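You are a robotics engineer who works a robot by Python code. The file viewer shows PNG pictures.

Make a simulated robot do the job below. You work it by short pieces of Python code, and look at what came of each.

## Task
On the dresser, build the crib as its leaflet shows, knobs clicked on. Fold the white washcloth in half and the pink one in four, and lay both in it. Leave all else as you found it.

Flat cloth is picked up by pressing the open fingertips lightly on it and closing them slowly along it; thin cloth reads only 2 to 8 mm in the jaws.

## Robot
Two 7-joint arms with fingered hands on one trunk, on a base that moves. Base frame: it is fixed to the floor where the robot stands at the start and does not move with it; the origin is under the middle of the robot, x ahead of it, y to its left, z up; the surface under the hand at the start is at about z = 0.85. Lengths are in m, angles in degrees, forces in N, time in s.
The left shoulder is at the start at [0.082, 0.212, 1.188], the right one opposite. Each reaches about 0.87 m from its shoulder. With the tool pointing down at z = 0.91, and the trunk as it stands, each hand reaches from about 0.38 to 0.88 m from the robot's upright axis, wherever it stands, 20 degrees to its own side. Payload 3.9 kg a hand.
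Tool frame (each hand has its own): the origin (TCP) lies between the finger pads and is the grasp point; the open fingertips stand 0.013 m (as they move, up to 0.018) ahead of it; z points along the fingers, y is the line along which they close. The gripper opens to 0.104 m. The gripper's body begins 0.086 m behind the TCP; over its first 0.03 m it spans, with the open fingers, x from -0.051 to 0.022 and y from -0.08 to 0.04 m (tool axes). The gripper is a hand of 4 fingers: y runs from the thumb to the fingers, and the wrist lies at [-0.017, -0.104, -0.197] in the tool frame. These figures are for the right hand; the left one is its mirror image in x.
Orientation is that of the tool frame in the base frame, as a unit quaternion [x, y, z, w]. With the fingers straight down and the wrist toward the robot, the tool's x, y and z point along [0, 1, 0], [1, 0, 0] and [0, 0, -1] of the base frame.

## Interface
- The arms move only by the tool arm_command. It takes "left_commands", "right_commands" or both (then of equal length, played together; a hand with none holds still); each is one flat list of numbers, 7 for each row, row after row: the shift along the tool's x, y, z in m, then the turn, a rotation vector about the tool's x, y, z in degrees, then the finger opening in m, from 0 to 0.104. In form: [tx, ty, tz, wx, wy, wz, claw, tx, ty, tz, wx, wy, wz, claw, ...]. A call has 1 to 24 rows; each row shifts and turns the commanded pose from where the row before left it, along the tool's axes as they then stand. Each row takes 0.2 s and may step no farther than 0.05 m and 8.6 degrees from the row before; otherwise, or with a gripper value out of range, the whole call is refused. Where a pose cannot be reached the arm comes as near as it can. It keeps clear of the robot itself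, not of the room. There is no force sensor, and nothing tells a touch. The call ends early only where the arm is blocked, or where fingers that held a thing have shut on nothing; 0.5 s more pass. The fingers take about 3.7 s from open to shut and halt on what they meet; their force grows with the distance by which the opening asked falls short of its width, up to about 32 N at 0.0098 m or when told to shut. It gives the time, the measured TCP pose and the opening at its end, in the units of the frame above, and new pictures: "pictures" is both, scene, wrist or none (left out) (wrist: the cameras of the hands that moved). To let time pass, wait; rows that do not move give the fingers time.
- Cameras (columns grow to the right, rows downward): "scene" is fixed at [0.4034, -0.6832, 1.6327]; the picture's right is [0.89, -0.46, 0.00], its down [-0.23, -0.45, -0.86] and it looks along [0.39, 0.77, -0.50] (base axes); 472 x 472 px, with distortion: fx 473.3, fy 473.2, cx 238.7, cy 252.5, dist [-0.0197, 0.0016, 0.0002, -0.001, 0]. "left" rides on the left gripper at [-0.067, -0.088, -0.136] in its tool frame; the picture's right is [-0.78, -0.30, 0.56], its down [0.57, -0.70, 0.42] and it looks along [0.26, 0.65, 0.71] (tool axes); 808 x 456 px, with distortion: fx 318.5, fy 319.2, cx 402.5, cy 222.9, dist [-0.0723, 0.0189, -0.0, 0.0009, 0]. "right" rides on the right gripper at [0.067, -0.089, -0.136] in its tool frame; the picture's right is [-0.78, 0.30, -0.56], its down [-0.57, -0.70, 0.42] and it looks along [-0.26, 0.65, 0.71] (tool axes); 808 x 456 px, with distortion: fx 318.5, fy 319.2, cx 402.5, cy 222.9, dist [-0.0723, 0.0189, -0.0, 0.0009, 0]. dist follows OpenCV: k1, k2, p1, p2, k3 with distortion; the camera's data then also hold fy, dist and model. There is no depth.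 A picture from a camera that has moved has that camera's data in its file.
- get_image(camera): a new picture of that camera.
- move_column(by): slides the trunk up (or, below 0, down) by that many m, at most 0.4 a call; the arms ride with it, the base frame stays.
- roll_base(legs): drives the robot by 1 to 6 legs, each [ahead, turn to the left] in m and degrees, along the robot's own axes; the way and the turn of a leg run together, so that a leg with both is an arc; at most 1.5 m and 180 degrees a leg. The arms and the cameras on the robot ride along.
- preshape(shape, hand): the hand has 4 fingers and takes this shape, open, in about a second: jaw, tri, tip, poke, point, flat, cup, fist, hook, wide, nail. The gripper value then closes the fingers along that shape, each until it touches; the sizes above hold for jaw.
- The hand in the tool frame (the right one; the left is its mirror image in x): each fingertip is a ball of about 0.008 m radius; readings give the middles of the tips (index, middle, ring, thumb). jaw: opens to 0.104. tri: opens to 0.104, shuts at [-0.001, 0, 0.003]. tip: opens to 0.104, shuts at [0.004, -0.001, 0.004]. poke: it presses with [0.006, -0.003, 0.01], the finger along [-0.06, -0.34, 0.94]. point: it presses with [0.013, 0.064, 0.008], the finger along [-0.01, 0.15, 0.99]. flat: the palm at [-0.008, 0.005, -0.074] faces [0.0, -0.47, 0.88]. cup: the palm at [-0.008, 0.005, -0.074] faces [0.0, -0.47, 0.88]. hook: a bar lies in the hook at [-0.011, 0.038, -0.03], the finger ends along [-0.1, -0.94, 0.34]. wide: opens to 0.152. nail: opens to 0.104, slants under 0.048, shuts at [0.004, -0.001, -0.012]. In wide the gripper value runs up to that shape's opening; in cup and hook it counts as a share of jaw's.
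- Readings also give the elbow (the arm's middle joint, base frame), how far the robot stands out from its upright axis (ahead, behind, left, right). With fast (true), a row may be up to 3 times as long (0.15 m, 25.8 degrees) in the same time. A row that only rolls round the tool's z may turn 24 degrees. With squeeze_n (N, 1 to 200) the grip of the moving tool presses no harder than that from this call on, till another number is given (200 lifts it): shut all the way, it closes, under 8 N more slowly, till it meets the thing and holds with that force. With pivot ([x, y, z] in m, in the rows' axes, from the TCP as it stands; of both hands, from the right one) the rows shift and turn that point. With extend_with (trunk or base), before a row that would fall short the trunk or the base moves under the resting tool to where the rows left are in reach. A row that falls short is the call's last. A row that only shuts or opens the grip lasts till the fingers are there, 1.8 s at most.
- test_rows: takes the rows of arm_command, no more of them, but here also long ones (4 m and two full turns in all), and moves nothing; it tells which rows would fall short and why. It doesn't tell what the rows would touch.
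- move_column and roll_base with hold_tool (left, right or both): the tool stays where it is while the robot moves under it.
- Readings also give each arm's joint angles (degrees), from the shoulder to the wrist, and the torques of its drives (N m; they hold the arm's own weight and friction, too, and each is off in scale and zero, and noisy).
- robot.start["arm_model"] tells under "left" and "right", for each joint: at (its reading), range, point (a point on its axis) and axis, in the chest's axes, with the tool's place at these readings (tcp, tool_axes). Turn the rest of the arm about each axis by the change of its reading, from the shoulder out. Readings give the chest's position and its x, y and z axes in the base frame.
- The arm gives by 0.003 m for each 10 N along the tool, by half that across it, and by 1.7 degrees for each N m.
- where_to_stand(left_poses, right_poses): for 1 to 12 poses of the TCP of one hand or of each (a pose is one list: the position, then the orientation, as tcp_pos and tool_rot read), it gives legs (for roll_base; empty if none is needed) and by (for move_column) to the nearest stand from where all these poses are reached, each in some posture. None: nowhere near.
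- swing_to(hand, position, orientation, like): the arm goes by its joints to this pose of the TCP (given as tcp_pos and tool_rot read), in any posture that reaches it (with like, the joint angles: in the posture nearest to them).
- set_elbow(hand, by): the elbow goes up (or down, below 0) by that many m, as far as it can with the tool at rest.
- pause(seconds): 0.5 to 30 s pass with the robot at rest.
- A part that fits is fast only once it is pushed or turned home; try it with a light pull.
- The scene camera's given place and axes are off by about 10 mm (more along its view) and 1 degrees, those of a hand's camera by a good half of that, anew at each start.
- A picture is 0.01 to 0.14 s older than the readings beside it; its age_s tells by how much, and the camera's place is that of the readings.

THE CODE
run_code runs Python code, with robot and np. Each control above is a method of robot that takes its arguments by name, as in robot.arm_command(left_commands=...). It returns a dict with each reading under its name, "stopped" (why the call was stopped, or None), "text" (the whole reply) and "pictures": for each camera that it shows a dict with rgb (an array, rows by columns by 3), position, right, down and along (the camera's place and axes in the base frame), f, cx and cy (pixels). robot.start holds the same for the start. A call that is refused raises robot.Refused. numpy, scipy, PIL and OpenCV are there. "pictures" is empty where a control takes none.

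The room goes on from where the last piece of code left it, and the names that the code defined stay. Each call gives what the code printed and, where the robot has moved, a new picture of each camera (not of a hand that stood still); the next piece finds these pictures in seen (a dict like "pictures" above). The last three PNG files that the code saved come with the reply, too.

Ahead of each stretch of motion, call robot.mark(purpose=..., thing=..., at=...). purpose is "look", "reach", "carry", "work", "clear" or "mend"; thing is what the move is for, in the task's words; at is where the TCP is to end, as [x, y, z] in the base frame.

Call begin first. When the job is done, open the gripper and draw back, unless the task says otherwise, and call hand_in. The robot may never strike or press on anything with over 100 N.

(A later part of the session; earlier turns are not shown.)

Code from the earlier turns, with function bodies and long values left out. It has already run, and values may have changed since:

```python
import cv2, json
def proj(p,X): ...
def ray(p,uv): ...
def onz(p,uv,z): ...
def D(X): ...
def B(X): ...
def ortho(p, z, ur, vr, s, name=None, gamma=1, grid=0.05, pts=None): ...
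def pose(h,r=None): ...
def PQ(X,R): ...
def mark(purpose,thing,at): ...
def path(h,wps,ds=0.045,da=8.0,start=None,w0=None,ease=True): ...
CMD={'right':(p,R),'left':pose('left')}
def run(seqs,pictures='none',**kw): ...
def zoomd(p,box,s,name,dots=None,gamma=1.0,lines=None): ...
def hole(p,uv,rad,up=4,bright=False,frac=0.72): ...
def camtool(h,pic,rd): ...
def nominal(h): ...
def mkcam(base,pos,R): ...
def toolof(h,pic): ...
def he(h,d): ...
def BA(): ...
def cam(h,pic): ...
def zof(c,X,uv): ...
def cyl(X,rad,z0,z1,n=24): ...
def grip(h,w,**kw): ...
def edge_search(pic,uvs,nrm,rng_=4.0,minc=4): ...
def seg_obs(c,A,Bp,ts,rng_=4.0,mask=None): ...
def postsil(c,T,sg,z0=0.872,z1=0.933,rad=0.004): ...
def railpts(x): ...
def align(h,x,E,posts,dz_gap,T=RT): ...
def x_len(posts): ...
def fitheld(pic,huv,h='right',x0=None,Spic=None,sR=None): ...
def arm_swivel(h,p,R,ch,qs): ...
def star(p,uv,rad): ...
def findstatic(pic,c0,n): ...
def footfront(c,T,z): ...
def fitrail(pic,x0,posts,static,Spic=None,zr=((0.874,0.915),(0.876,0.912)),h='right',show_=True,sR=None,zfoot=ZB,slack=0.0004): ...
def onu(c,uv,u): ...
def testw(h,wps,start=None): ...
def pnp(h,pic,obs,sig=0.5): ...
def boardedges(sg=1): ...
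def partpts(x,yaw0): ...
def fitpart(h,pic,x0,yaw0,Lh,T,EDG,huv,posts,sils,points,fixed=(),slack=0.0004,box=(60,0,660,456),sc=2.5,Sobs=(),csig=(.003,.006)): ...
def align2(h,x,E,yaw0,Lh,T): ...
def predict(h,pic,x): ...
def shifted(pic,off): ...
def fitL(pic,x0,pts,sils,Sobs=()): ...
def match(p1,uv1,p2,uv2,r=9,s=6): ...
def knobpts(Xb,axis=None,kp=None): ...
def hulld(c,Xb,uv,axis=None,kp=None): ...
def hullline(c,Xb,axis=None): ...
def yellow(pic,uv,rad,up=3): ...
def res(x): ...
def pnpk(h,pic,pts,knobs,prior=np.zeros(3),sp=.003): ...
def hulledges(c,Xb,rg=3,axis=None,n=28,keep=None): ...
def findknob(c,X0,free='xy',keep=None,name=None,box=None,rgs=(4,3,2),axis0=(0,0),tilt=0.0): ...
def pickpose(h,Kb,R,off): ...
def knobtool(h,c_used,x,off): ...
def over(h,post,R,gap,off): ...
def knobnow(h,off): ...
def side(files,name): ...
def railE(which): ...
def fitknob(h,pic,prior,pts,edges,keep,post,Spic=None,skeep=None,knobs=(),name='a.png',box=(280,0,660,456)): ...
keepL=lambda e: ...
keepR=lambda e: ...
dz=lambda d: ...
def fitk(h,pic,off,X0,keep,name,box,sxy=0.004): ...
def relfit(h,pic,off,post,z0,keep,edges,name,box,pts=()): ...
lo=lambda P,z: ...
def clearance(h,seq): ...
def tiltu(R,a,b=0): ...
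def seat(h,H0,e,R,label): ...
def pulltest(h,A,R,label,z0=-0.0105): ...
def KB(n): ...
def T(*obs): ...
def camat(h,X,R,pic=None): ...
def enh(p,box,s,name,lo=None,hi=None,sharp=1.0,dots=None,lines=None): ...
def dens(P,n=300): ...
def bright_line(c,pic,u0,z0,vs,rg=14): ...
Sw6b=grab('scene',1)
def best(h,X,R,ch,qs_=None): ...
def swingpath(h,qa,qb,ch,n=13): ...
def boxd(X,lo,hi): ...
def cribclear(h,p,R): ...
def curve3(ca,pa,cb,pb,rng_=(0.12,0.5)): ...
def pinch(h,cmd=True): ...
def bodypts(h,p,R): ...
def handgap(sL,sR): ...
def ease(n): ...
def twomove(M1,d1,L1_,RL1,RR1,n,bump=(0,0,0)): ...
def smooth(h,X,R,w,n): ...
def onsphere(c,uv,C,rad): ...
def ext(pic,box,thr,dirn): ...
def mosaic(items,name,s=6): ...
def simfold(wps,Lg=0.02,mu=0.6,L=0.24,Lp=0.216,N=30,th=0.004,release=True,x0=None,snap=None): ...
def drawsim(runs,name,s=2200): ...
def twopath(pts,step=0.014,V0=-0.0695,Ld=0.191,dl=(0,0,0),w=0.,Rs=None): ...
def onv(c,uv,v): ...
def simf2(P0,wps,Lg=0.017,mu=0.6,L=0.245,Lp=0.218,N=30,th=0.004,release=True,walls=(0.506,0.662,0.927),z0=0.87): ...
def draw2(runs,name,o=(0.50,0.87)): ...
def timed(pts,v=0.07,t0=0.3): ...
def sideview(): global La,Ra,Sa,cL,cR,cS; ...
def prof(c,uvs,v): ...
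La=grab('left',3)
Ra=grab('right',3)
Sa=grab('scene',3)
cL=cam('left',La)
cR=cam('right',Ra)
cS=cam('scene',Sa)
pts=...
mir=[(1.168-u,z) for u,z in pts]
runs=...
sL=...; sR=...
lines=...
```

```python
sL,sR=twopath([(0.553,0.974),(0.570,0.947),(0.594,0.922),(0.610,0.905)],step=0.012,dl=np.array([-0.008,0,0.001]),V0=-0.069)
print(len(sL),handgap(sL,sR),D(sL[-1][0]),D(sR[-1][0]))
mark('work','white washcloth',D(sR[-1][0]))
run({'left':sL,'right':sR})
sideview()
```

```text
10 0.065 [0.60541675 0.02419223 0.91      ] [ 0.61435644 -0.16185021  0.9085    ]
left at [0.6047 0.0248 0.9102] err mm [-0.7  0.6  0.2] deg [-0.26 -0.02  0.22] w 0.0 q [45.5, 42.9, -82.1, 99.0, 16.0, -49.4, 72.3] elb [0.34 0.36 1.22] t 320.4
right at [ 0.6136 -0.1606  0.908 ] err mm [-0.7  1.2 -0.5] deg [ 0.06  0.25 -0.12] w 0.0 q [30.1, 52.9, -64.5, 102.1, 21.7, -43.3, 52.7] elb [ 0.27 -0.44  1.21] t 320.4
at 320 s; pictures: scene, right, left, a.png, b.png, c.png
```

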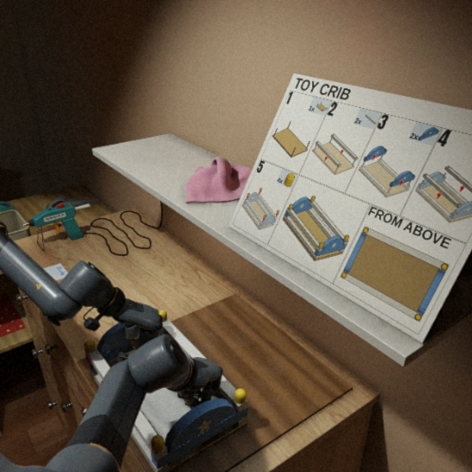

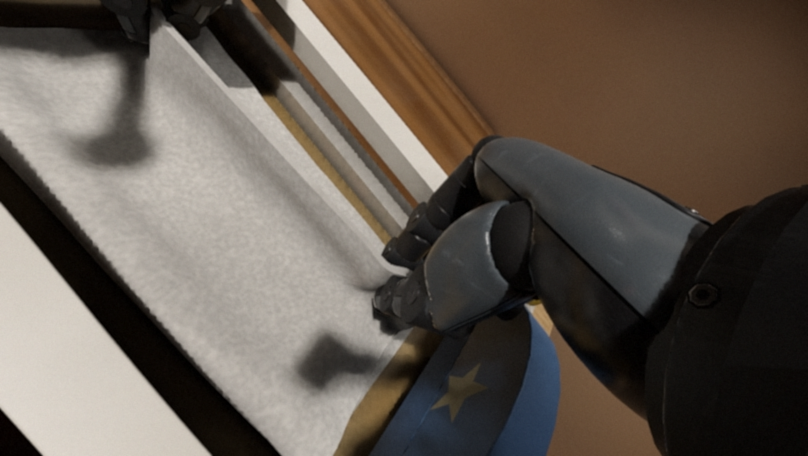

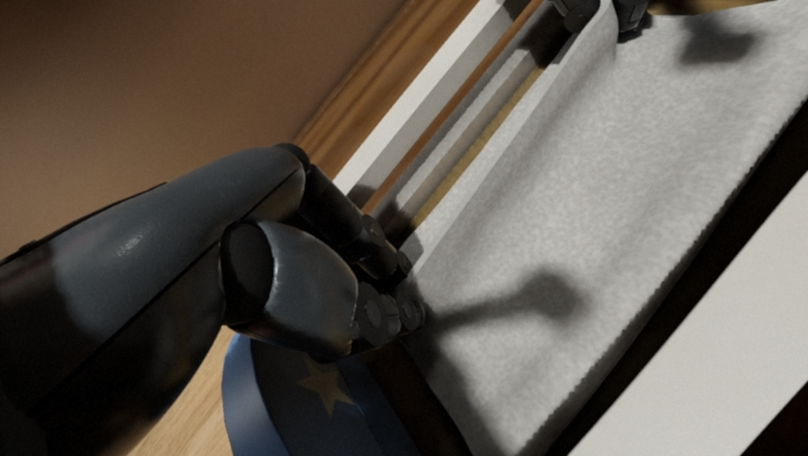

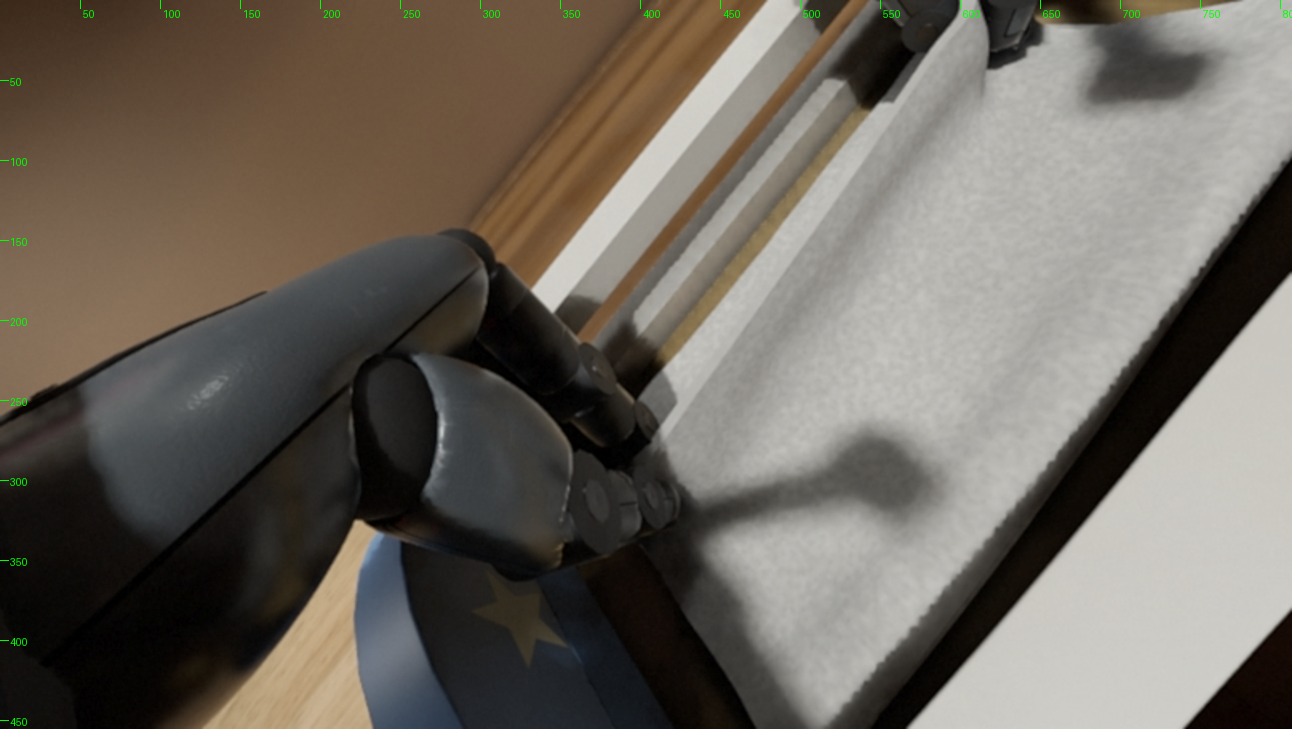

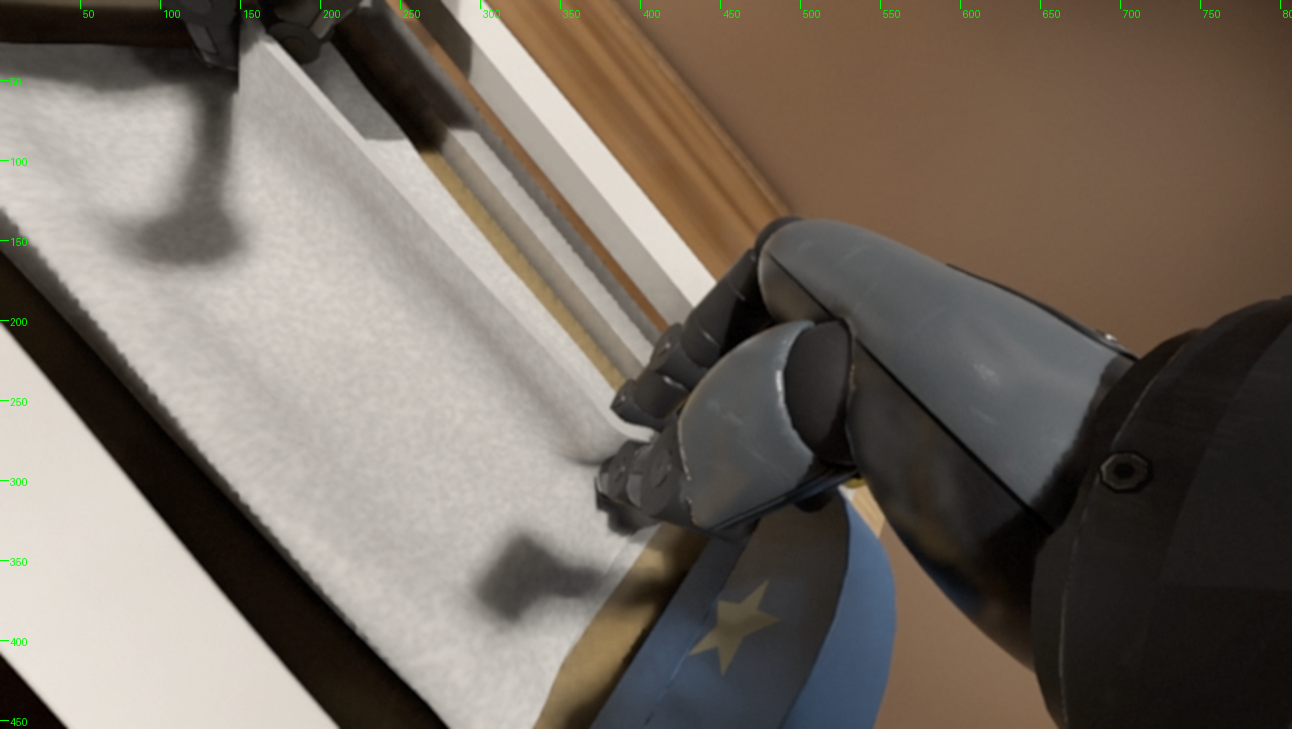

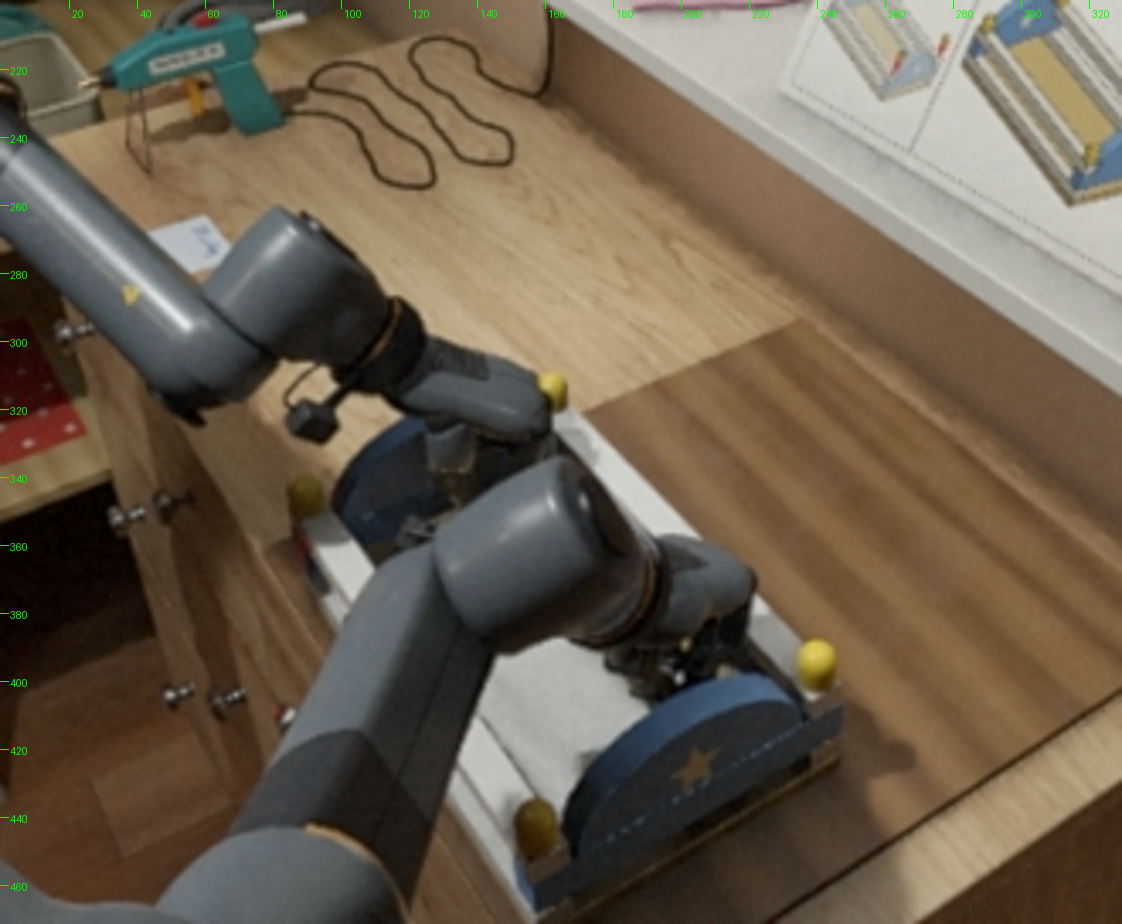

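```python
print('bottom hem')
for c,uvs in ((cL,[(542,70),(480,147),(413,227)]),(cR,[(208,32),(260,93),(320,167),(384,243)])):
    for uv in uvs: print(uv,D(onz(c,np.array(uv,float),0.875)).round(3))
print('top hem')
for c,uvs in ((cL,[(565,60),(490,165),(420,265)]),(cR,[(185,42),(280,145),(375,258)])):
    for uv in uvs: print(uv,[D(onz(c,np.array(uv,float),z)).round(3) for z in (0.905,0.915,0.925)])
print('fold')
for c,uvs in ((cL,[(807,105),(700,245),(545,452)]),(cR,[(1,157),(130,290),(280,452)])):
    for uv in uvs: print(uv,[D(onz(c,np.array(uv,float),z)).round(3) for z in (0.885,)])
prof(cL,[(650,14),(690,15),(730,11),(760,4),(775,0)],-0.192)
prof(cR,[(118,29),(80,29),(40,27),(1,26)],0.05)
prof(cR,[(412,328),(385,365),(352,412),(342,440),(333,455)],-0.192)
enh(La,(400,0,700,300),3.4,'a.png');enh(Ra,(130,0,460,456),2.4,'b.png')
```

```text
bottom hem
(542, 70) [ 0.657 -0.151  0.875]
(480, 147) [ 0.657 -0.08   0.875]
(413, 227) [ 0.658 -0.006  0.875]
(208, 32) [0.651 0.054 0.875]
(260, 93) [ 0.652 -0.005  0.875]
(320, 167) [ 0.651 -0.073  0.875]
(384, 243) [ 0.651 -0.143  0.875]
top hem
(565, 60) [array([ 0.621, -0.134,  0.905]), array([ 0.612, -0.125,  0.915]), array([ 0.604, -0.116,  0.925])]
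(490, 165) [array([ 0.615, -0.06 ,  0.905]), array([ 0.607, -0.056,  0.915]), array([ 0.599, -0.052,  0.925])]
(420, 265) [array([0.609, 0.006, 0.905]), array([0.602, 0.005, 0.915]), array([0.594, 0.004, 0.925])]
(185, 42) [array([0.609, 0.015, 0.905]), array([0.602, 0.005, 0.915]), array([ 0.595, -0.006,  0.925])]
(280, 145) [array([ 0.614, -0.062,  0.905]), array([ 0.607, -0.067,  0.915]), array([ 0.599, -0.072,  0.925])]
(375, 258) [array([ 0.615, -0.144,  0.905]), array([ 0.607, -0.143,  0.915]), array([ 0.6  , -0.142,  0.925])]
fold
(807, 105) [array([ 0.524, -0.146,  0.885])]
(700, 245) [array([ 0.522, -0.075,  0.885])]
(545, 452) [array([0.518, 0.028, 0.885])]
(1, 157) [array([ 0.518, -0.013,  0.885])]
(130, 290) [array([ 0.523, -0.086,  0.885])]
(280, 452) [array([ 0.525, -0.178,  0.885])]
[[0.608, 0.886], [0.588, 0.886], [0.571, 0.888], [0.561, 0.891], [0.556, 0.893]] len 0.053
[[0.593, 0.885], [0.576, 0.885], [0.561, 0.887], [0.548, 0.887]] len 0.045
[[0.617, 0.885], [0.587, 0.886], [0.557, 0.888], [0.543, 0.898], [0.537, 0.9]] len 0.084
at 320 s; pictures: a.png, b.png
```

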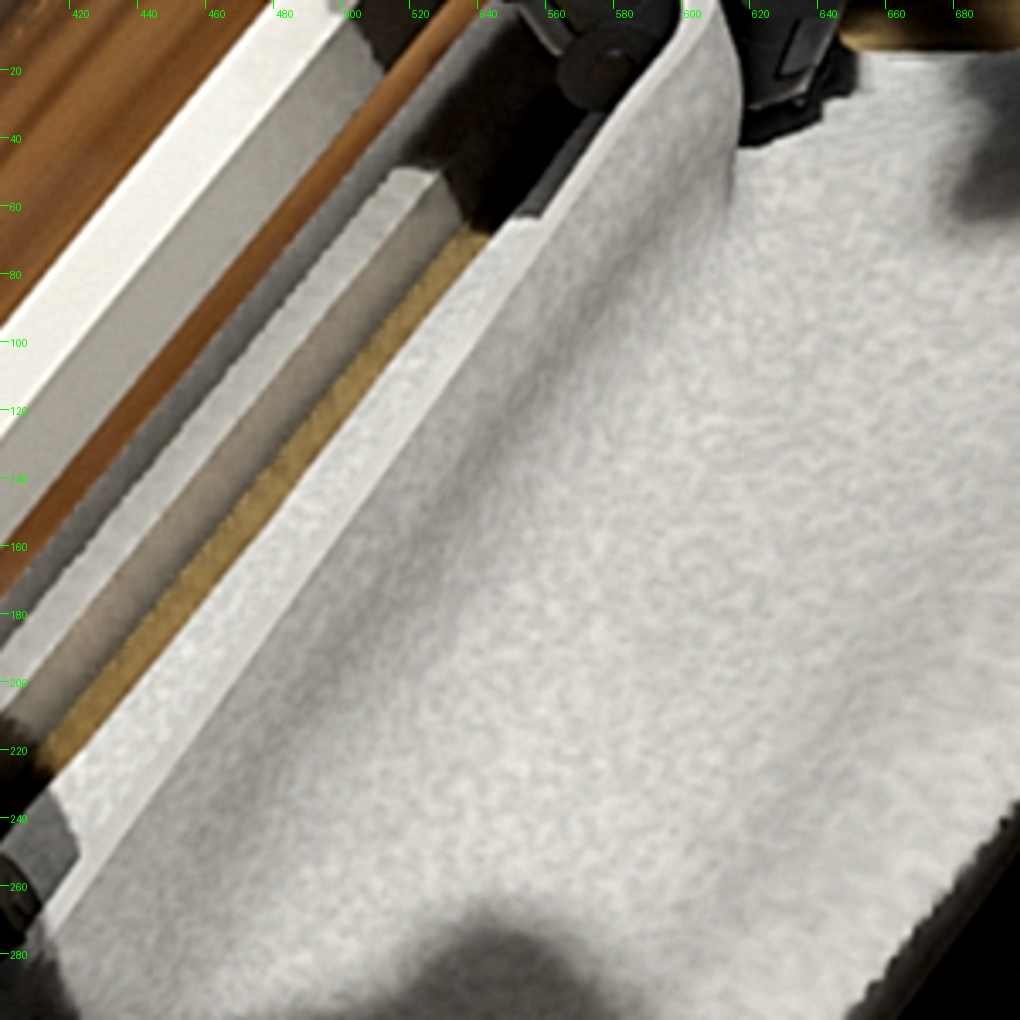

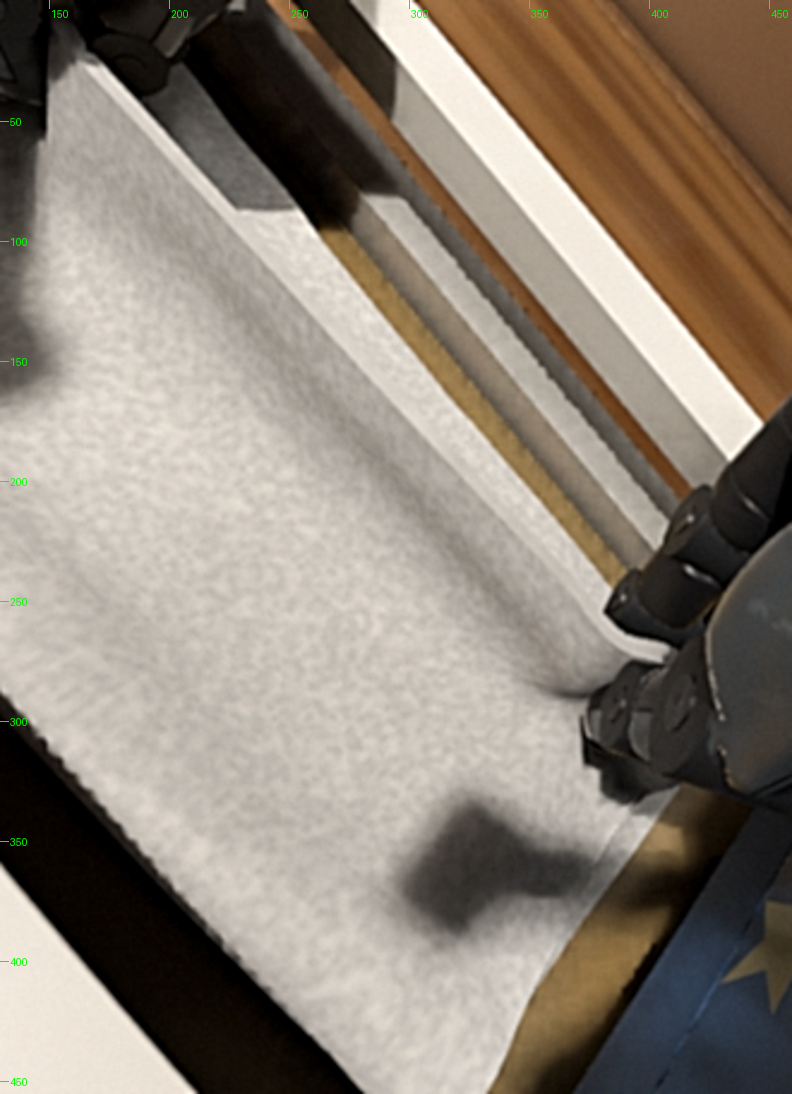

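```python
def onplane(c,uv,p,n):
    d=ray(c,np.array(uv,float)); return c['position']+d*((p-c['position'])@n)/(d@n)
p,R=pose('right'); 
for uv in [(385,263),(393,269),(402,271),(410,272)]:
    print(uv,[R.inv().apply(onplane(cR,uv,p+R.apply([0,y,0]),R.apply([0,1,0]))-p).round(4) for y in (-0.008,-0.004,0.0)])
X=curve3(cR,[(360,238),(375,254),(385,263),(393,269),(402,271)],cL,[(520,125),(560,65),(585,32),(600,10),(604,0)],rng_=(0.1,0.25))
enh(Ra,(340,220,450,340),8,'a.png');enh(La,(540,0,680,110),7,'b.png');enh(Ra,(110,0,240,100),8,'c.png')
```

```text
(385, 263) [array([ 0.0173, -0.008 , -0.0197]), array([ 0.0152, -0.004 , -0.0139]), array([ 0.013 , -0.    , -0.0081])]
(393, 269) [array([ 0.0122, -0.008 , -0.0192]), array([ 0.0098, -0.004 , -0.0134]), array([ 0.0074, -0.    , -0.0076])]
(402, 271) [array([ 0.0087, -0.008 , -0.0219]), array([ 0.0061, -0.004 , -0.0162]), array([ 0.0035, -0.    , -0.0105])]
(410, 272) [array([ 0.006 , -0.008 , -0.0248]), array([ 0.0032, -0.004 , -0.0193]), array([ 0.0005, -0.    , -0.0137])]
(360, 238) [ 0.6589 -0.1287  0.8476] 5.8
(375, 254) [ 0.6595 -0.1457  0.8484] 6.5
(385, 263) [ 0.6148 -0.1492  0.9089] 5.6
(393, 269) [ 0.6205 -0.1555  0.9035] 3.9
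(402, 271) [ 0.612  -0.1572  0.9191] 0.0
at 320 s; pictures: a.png, b.png, c.png
```

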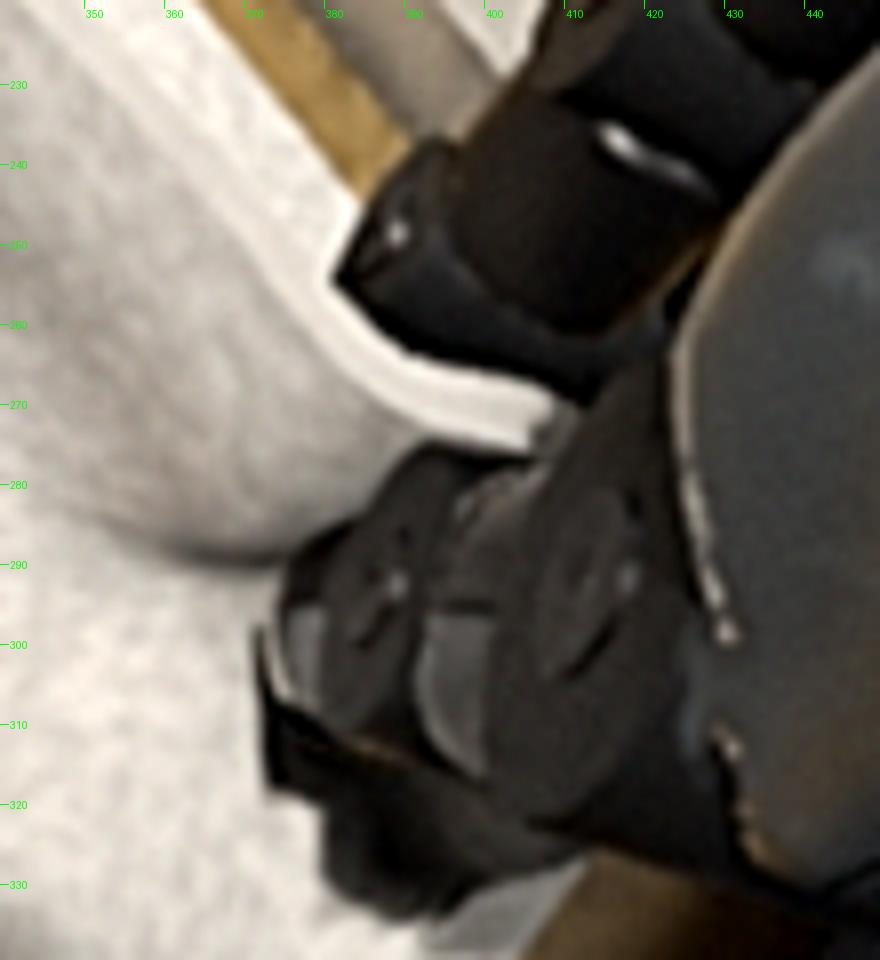

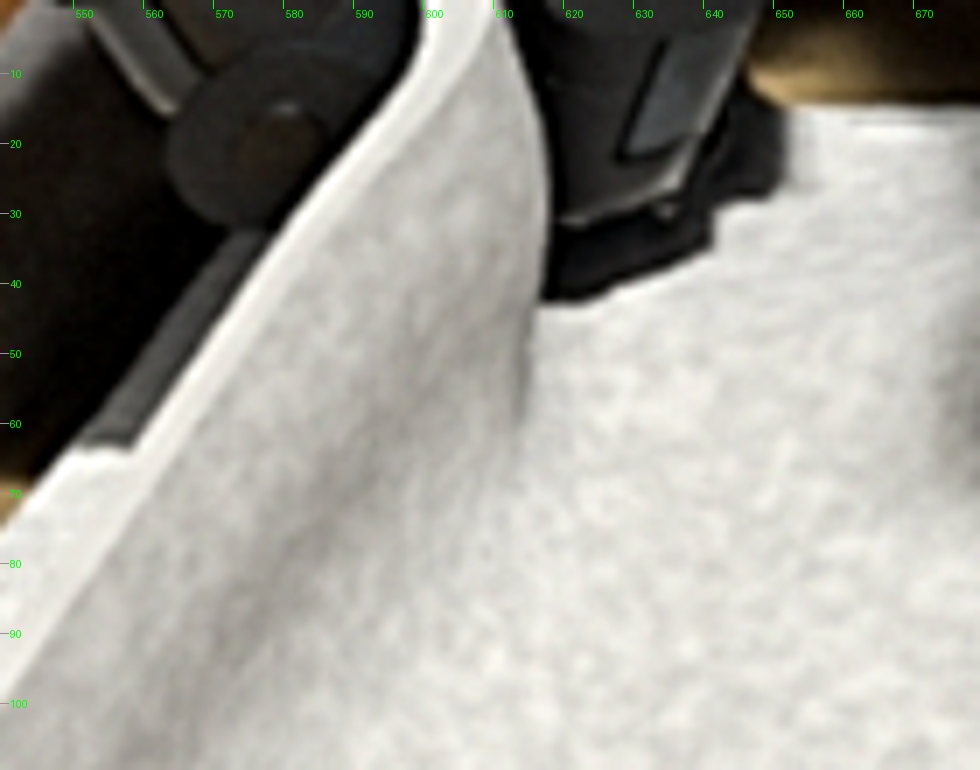

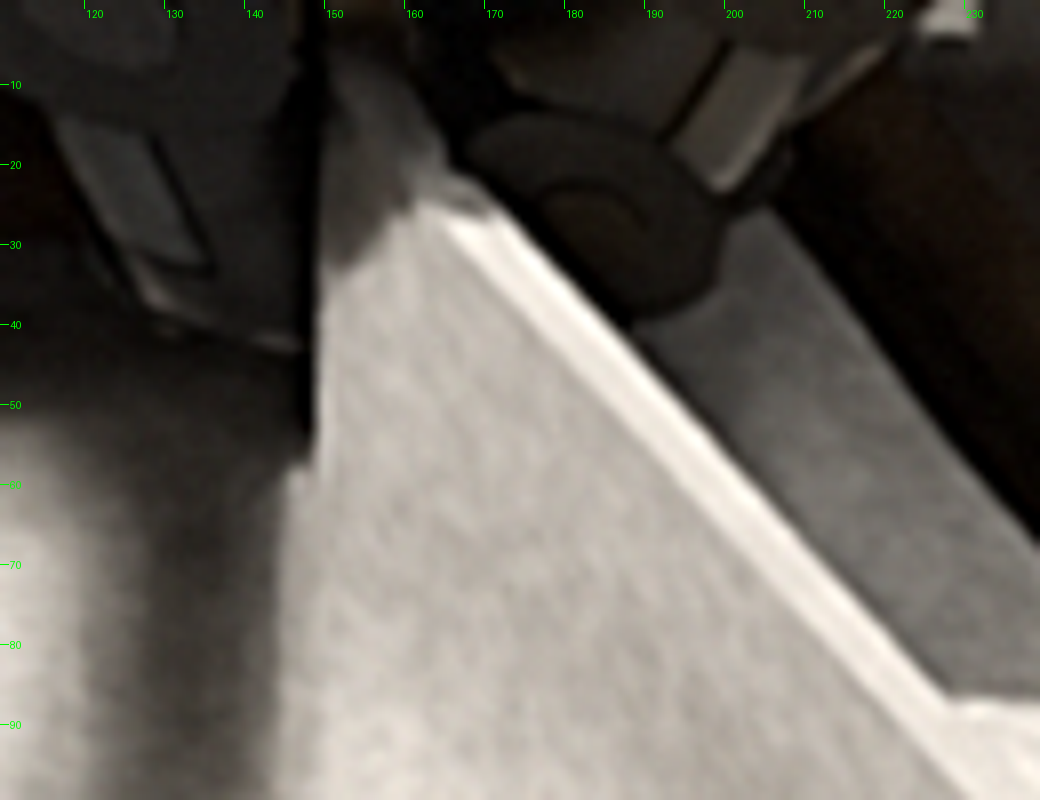

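```python
sL,sR=twopath([(0.617,0.905)],step=0.005,dl=np.array([0.0,0,0.001]),V0=-0.0695)
print(len(sL),D(sL[-1][0]),D(sR[-1][0]))
mark('work','white washcloth',D(sR[-1][0]))
run({'left':sL,'right':sR})
XL=D(CMD['left'][0]);XR=D(CMD['right'][0]);RL=CMD['left'][1];RR=CMD['right'][1]
mark('clear','white washcloth',XR+[-0.01,0,0.13])
sL=[(B(XL),RL,0.018)]+path('left',[(XL+[0.002,0,0.02],RL,0.018),(XL+[0.004,0,0.045],RL,0.02),(XL+[-0.01,0,0.13],RL,0.03)],ds=0.02,w0=0.018)
sR=[(B(XR),RR,0.018)]+path('right',[(XR+[0.002,0,0.02],RR,0.018),(XR+[0.004,0,0.045],RR,0.02),(XR+[-0.01,0,0.13],RR,0.03)],ds=0.02,w0=0.018)
run({'left':sL,'right':sR})
sideview()
```

```text
3 [0.62041675 0.02369223 0.91      ] [ 0.62135644 -0.16235021  0.9085    ]
left at [0.6191 0.024  0.9096] err mm [-1.3  0.3 -0.4] deg [-0.31  0.08  0.22] w 0.0 q [46.6, 41.5, -81.8, 96.0, 17.9, -48.1, 70.9] elb [0.35 0.35 1.22] t 321.3
right at [ 0.6204 -0.1614  0.9077] err mm [-1.   0.9 -0.8] deg [ 0.06  0.25 -0.12] w 0.0 q [30.9, 52.4, -64.6, 100.8, 22.7, -42.9, 51.9] elb [ 0.28 -0.43  1.21] t 321.3
left at [0.6093 0.0243 1.0397] err mm [-1.2  0.6 -0.3] deg [-0.26 -0.02  0.22] w 0.0303 q [55.8, 52.2, -76.5, 115.6, 31.3, -60.5, 68.7] elb [0.36 0.39 1.28] t 324.2
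right at [ 0.6101 -0.1616  1.0376] err mm [-1.3  0.7 -0.9] deg [ 0.06  0.25 -0.12] w 0.03 q [37.6, 65.1, -58.9, 120.1, 36.1, -54.8, 51.9] elb [ 0.28 -0.47  1.27] t 324.2
at 324 s; pictures: scene, right, left, a.png, b.png, c.png
```

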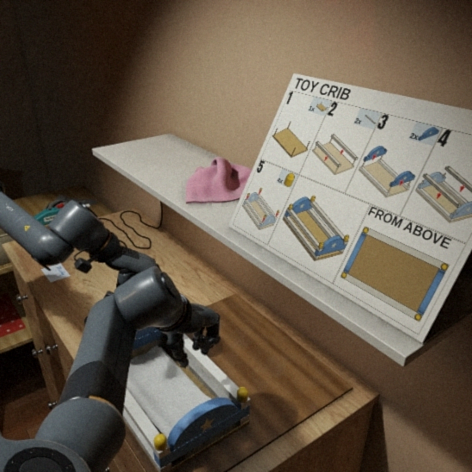

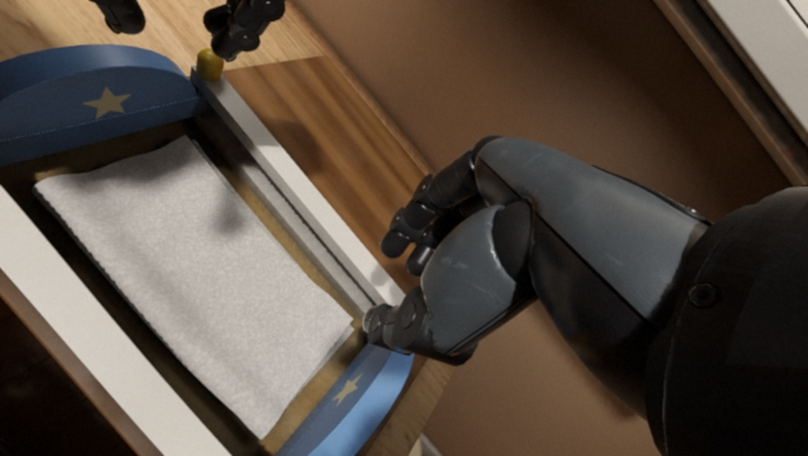

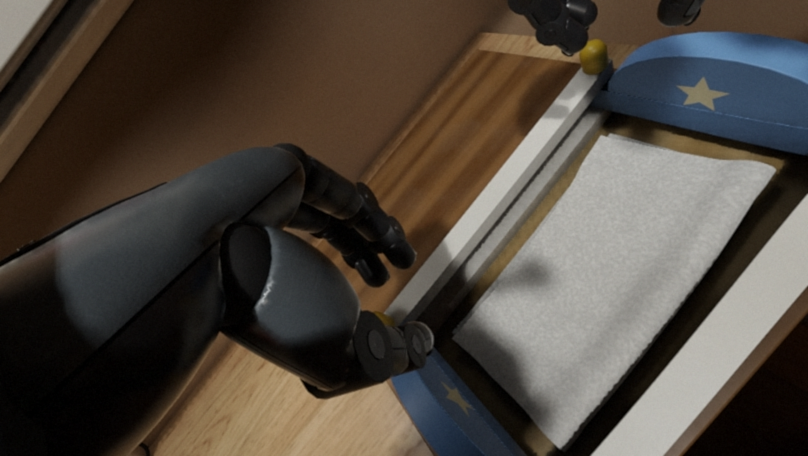

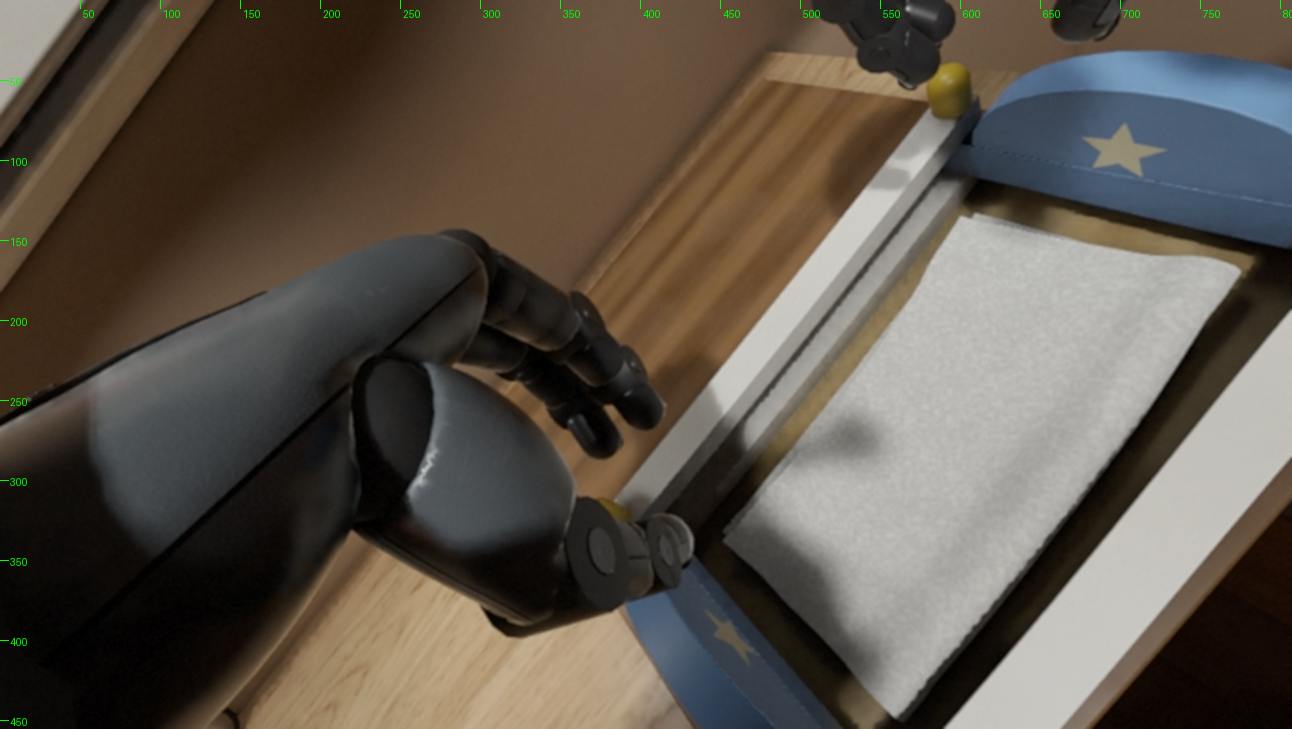

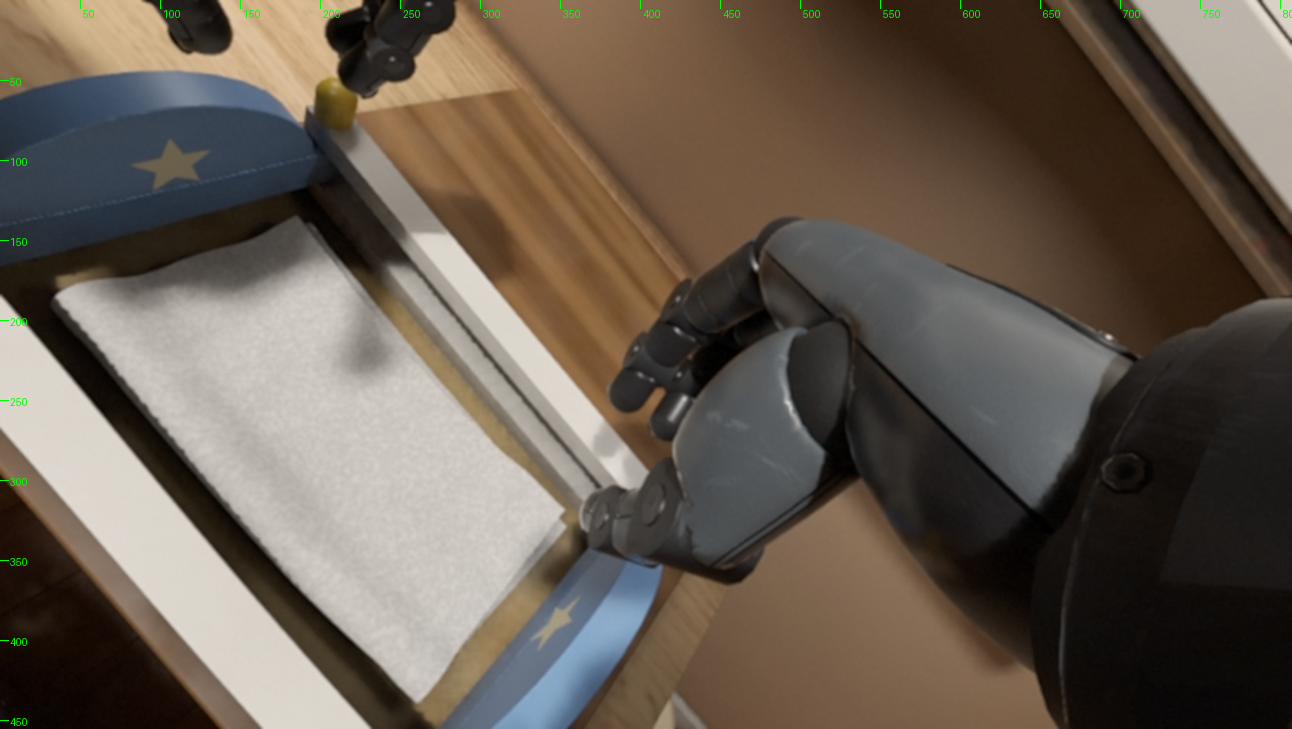

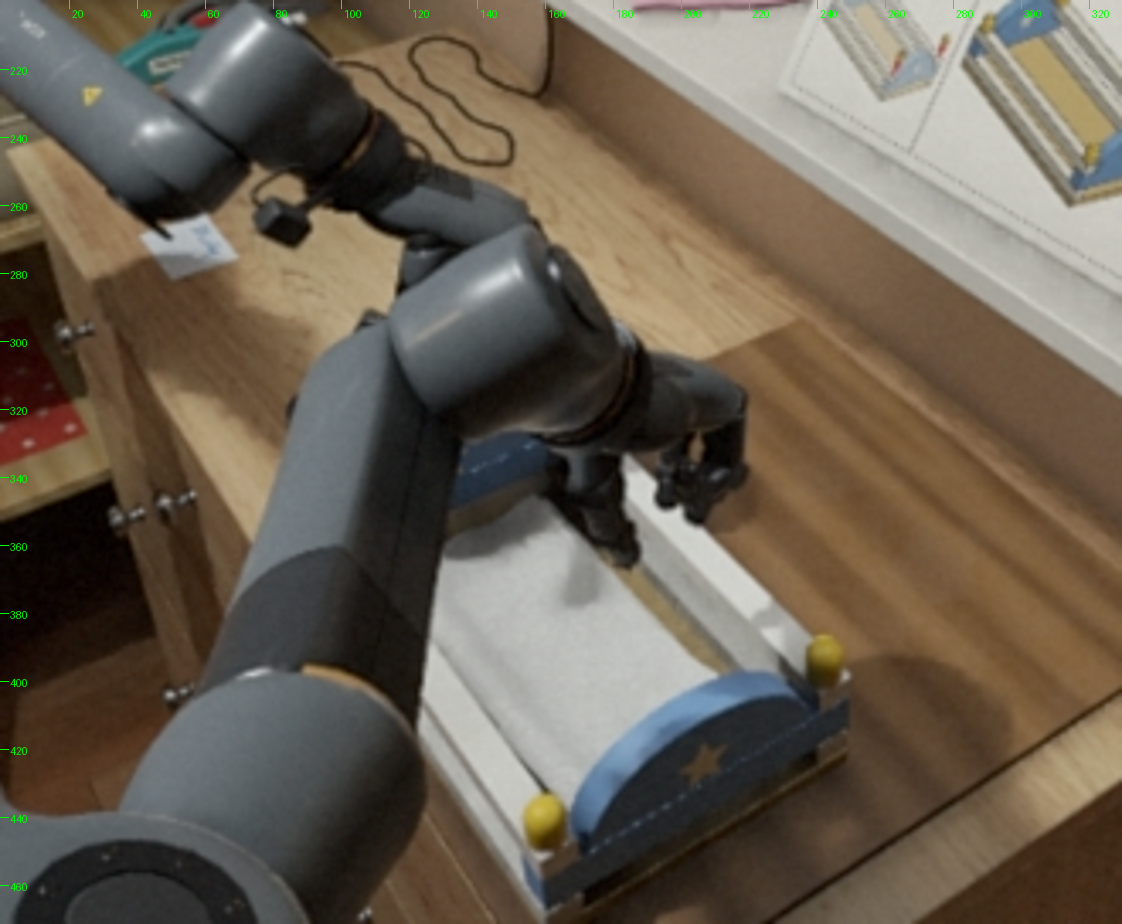

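```python
print('white corners');
T((cL,(600,136)),(cR,(353,319)));T((cL,(452,336)),(cR,(186,135)));T((cL,(776,168)),(cR,(262,438)));T((cL,(563,449)),(cR,(34,186)))
for nm,S in (('before',Sw6b),('now',Sa)):
    c=cam('scene',S); a=S['rgb'].astype(int); m=((a[...,0]>70)&(a[...,2]<0.42*a[...,0])&(a[...,1]>0.70*a[...,0])).astype(np.uint8); m[:300]=0; m[:,260:]=0
    n,lab,st,ce=cv2.connectedComponentsWithStats(m)
    print(nm,[(ce[i].round(1).tolist(),D(onz(c,ce[i],0.94))[:2].round(4).tolist()) for i in range(1,n) if 40<st[i,4]<250])
mosaic([(La,(592,60),35),(Ra,(208,68),35),(Sa,(242,398),20),(Sa,(160,445),20)],'a.png')
ortho(cR,0.878,(0.47,0.70),(-0.25,0.11),3000,'b.png',gamma=.8)
ortho(cL,0.878,(0.47,0.70),(-0.25,0.11),3000,'c.png',gamma=.8);
```

```text
white corners
[ 0.6525 -0.1844  0.8909] [[1.4, 0.8], [1.2, -1.1]]
[0.6375 0.0483 0.8987] [[1.2, 1.1], [1.4, -0.8]]
[ 0.5325 -0.1941  0.8992] [[1.3, 0.4], [0.8, -0.8]]
[0.5256 0.0458 0.8956] [[0.1, 0.1], [0.1, -0.0]]
before [([162.0, 315.4], [0.6738, 0.0827]), ([88.7, 344.7], [0.4954, 0.0877]), ([245.5, 357.3], [0.7455, -0.1481]), ([240.9, 393.0], [0.678, -0.2213]), ([156.7, 440.4], [0.4958, -0.2201])]
now [([255.4, 316.9], [0.8473, -0.054]), ([235.3, 321.8], [0.7987, -0.0401]), ([249.2, 358.5], [0.7495, -0.1558]), ([243.6, 390.5], [0.6862, -0.2194]), ([159.3, 440.2], [0.4996, -0.2225])]
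at 324 s; pictures: a.png, b.png, c.png
```

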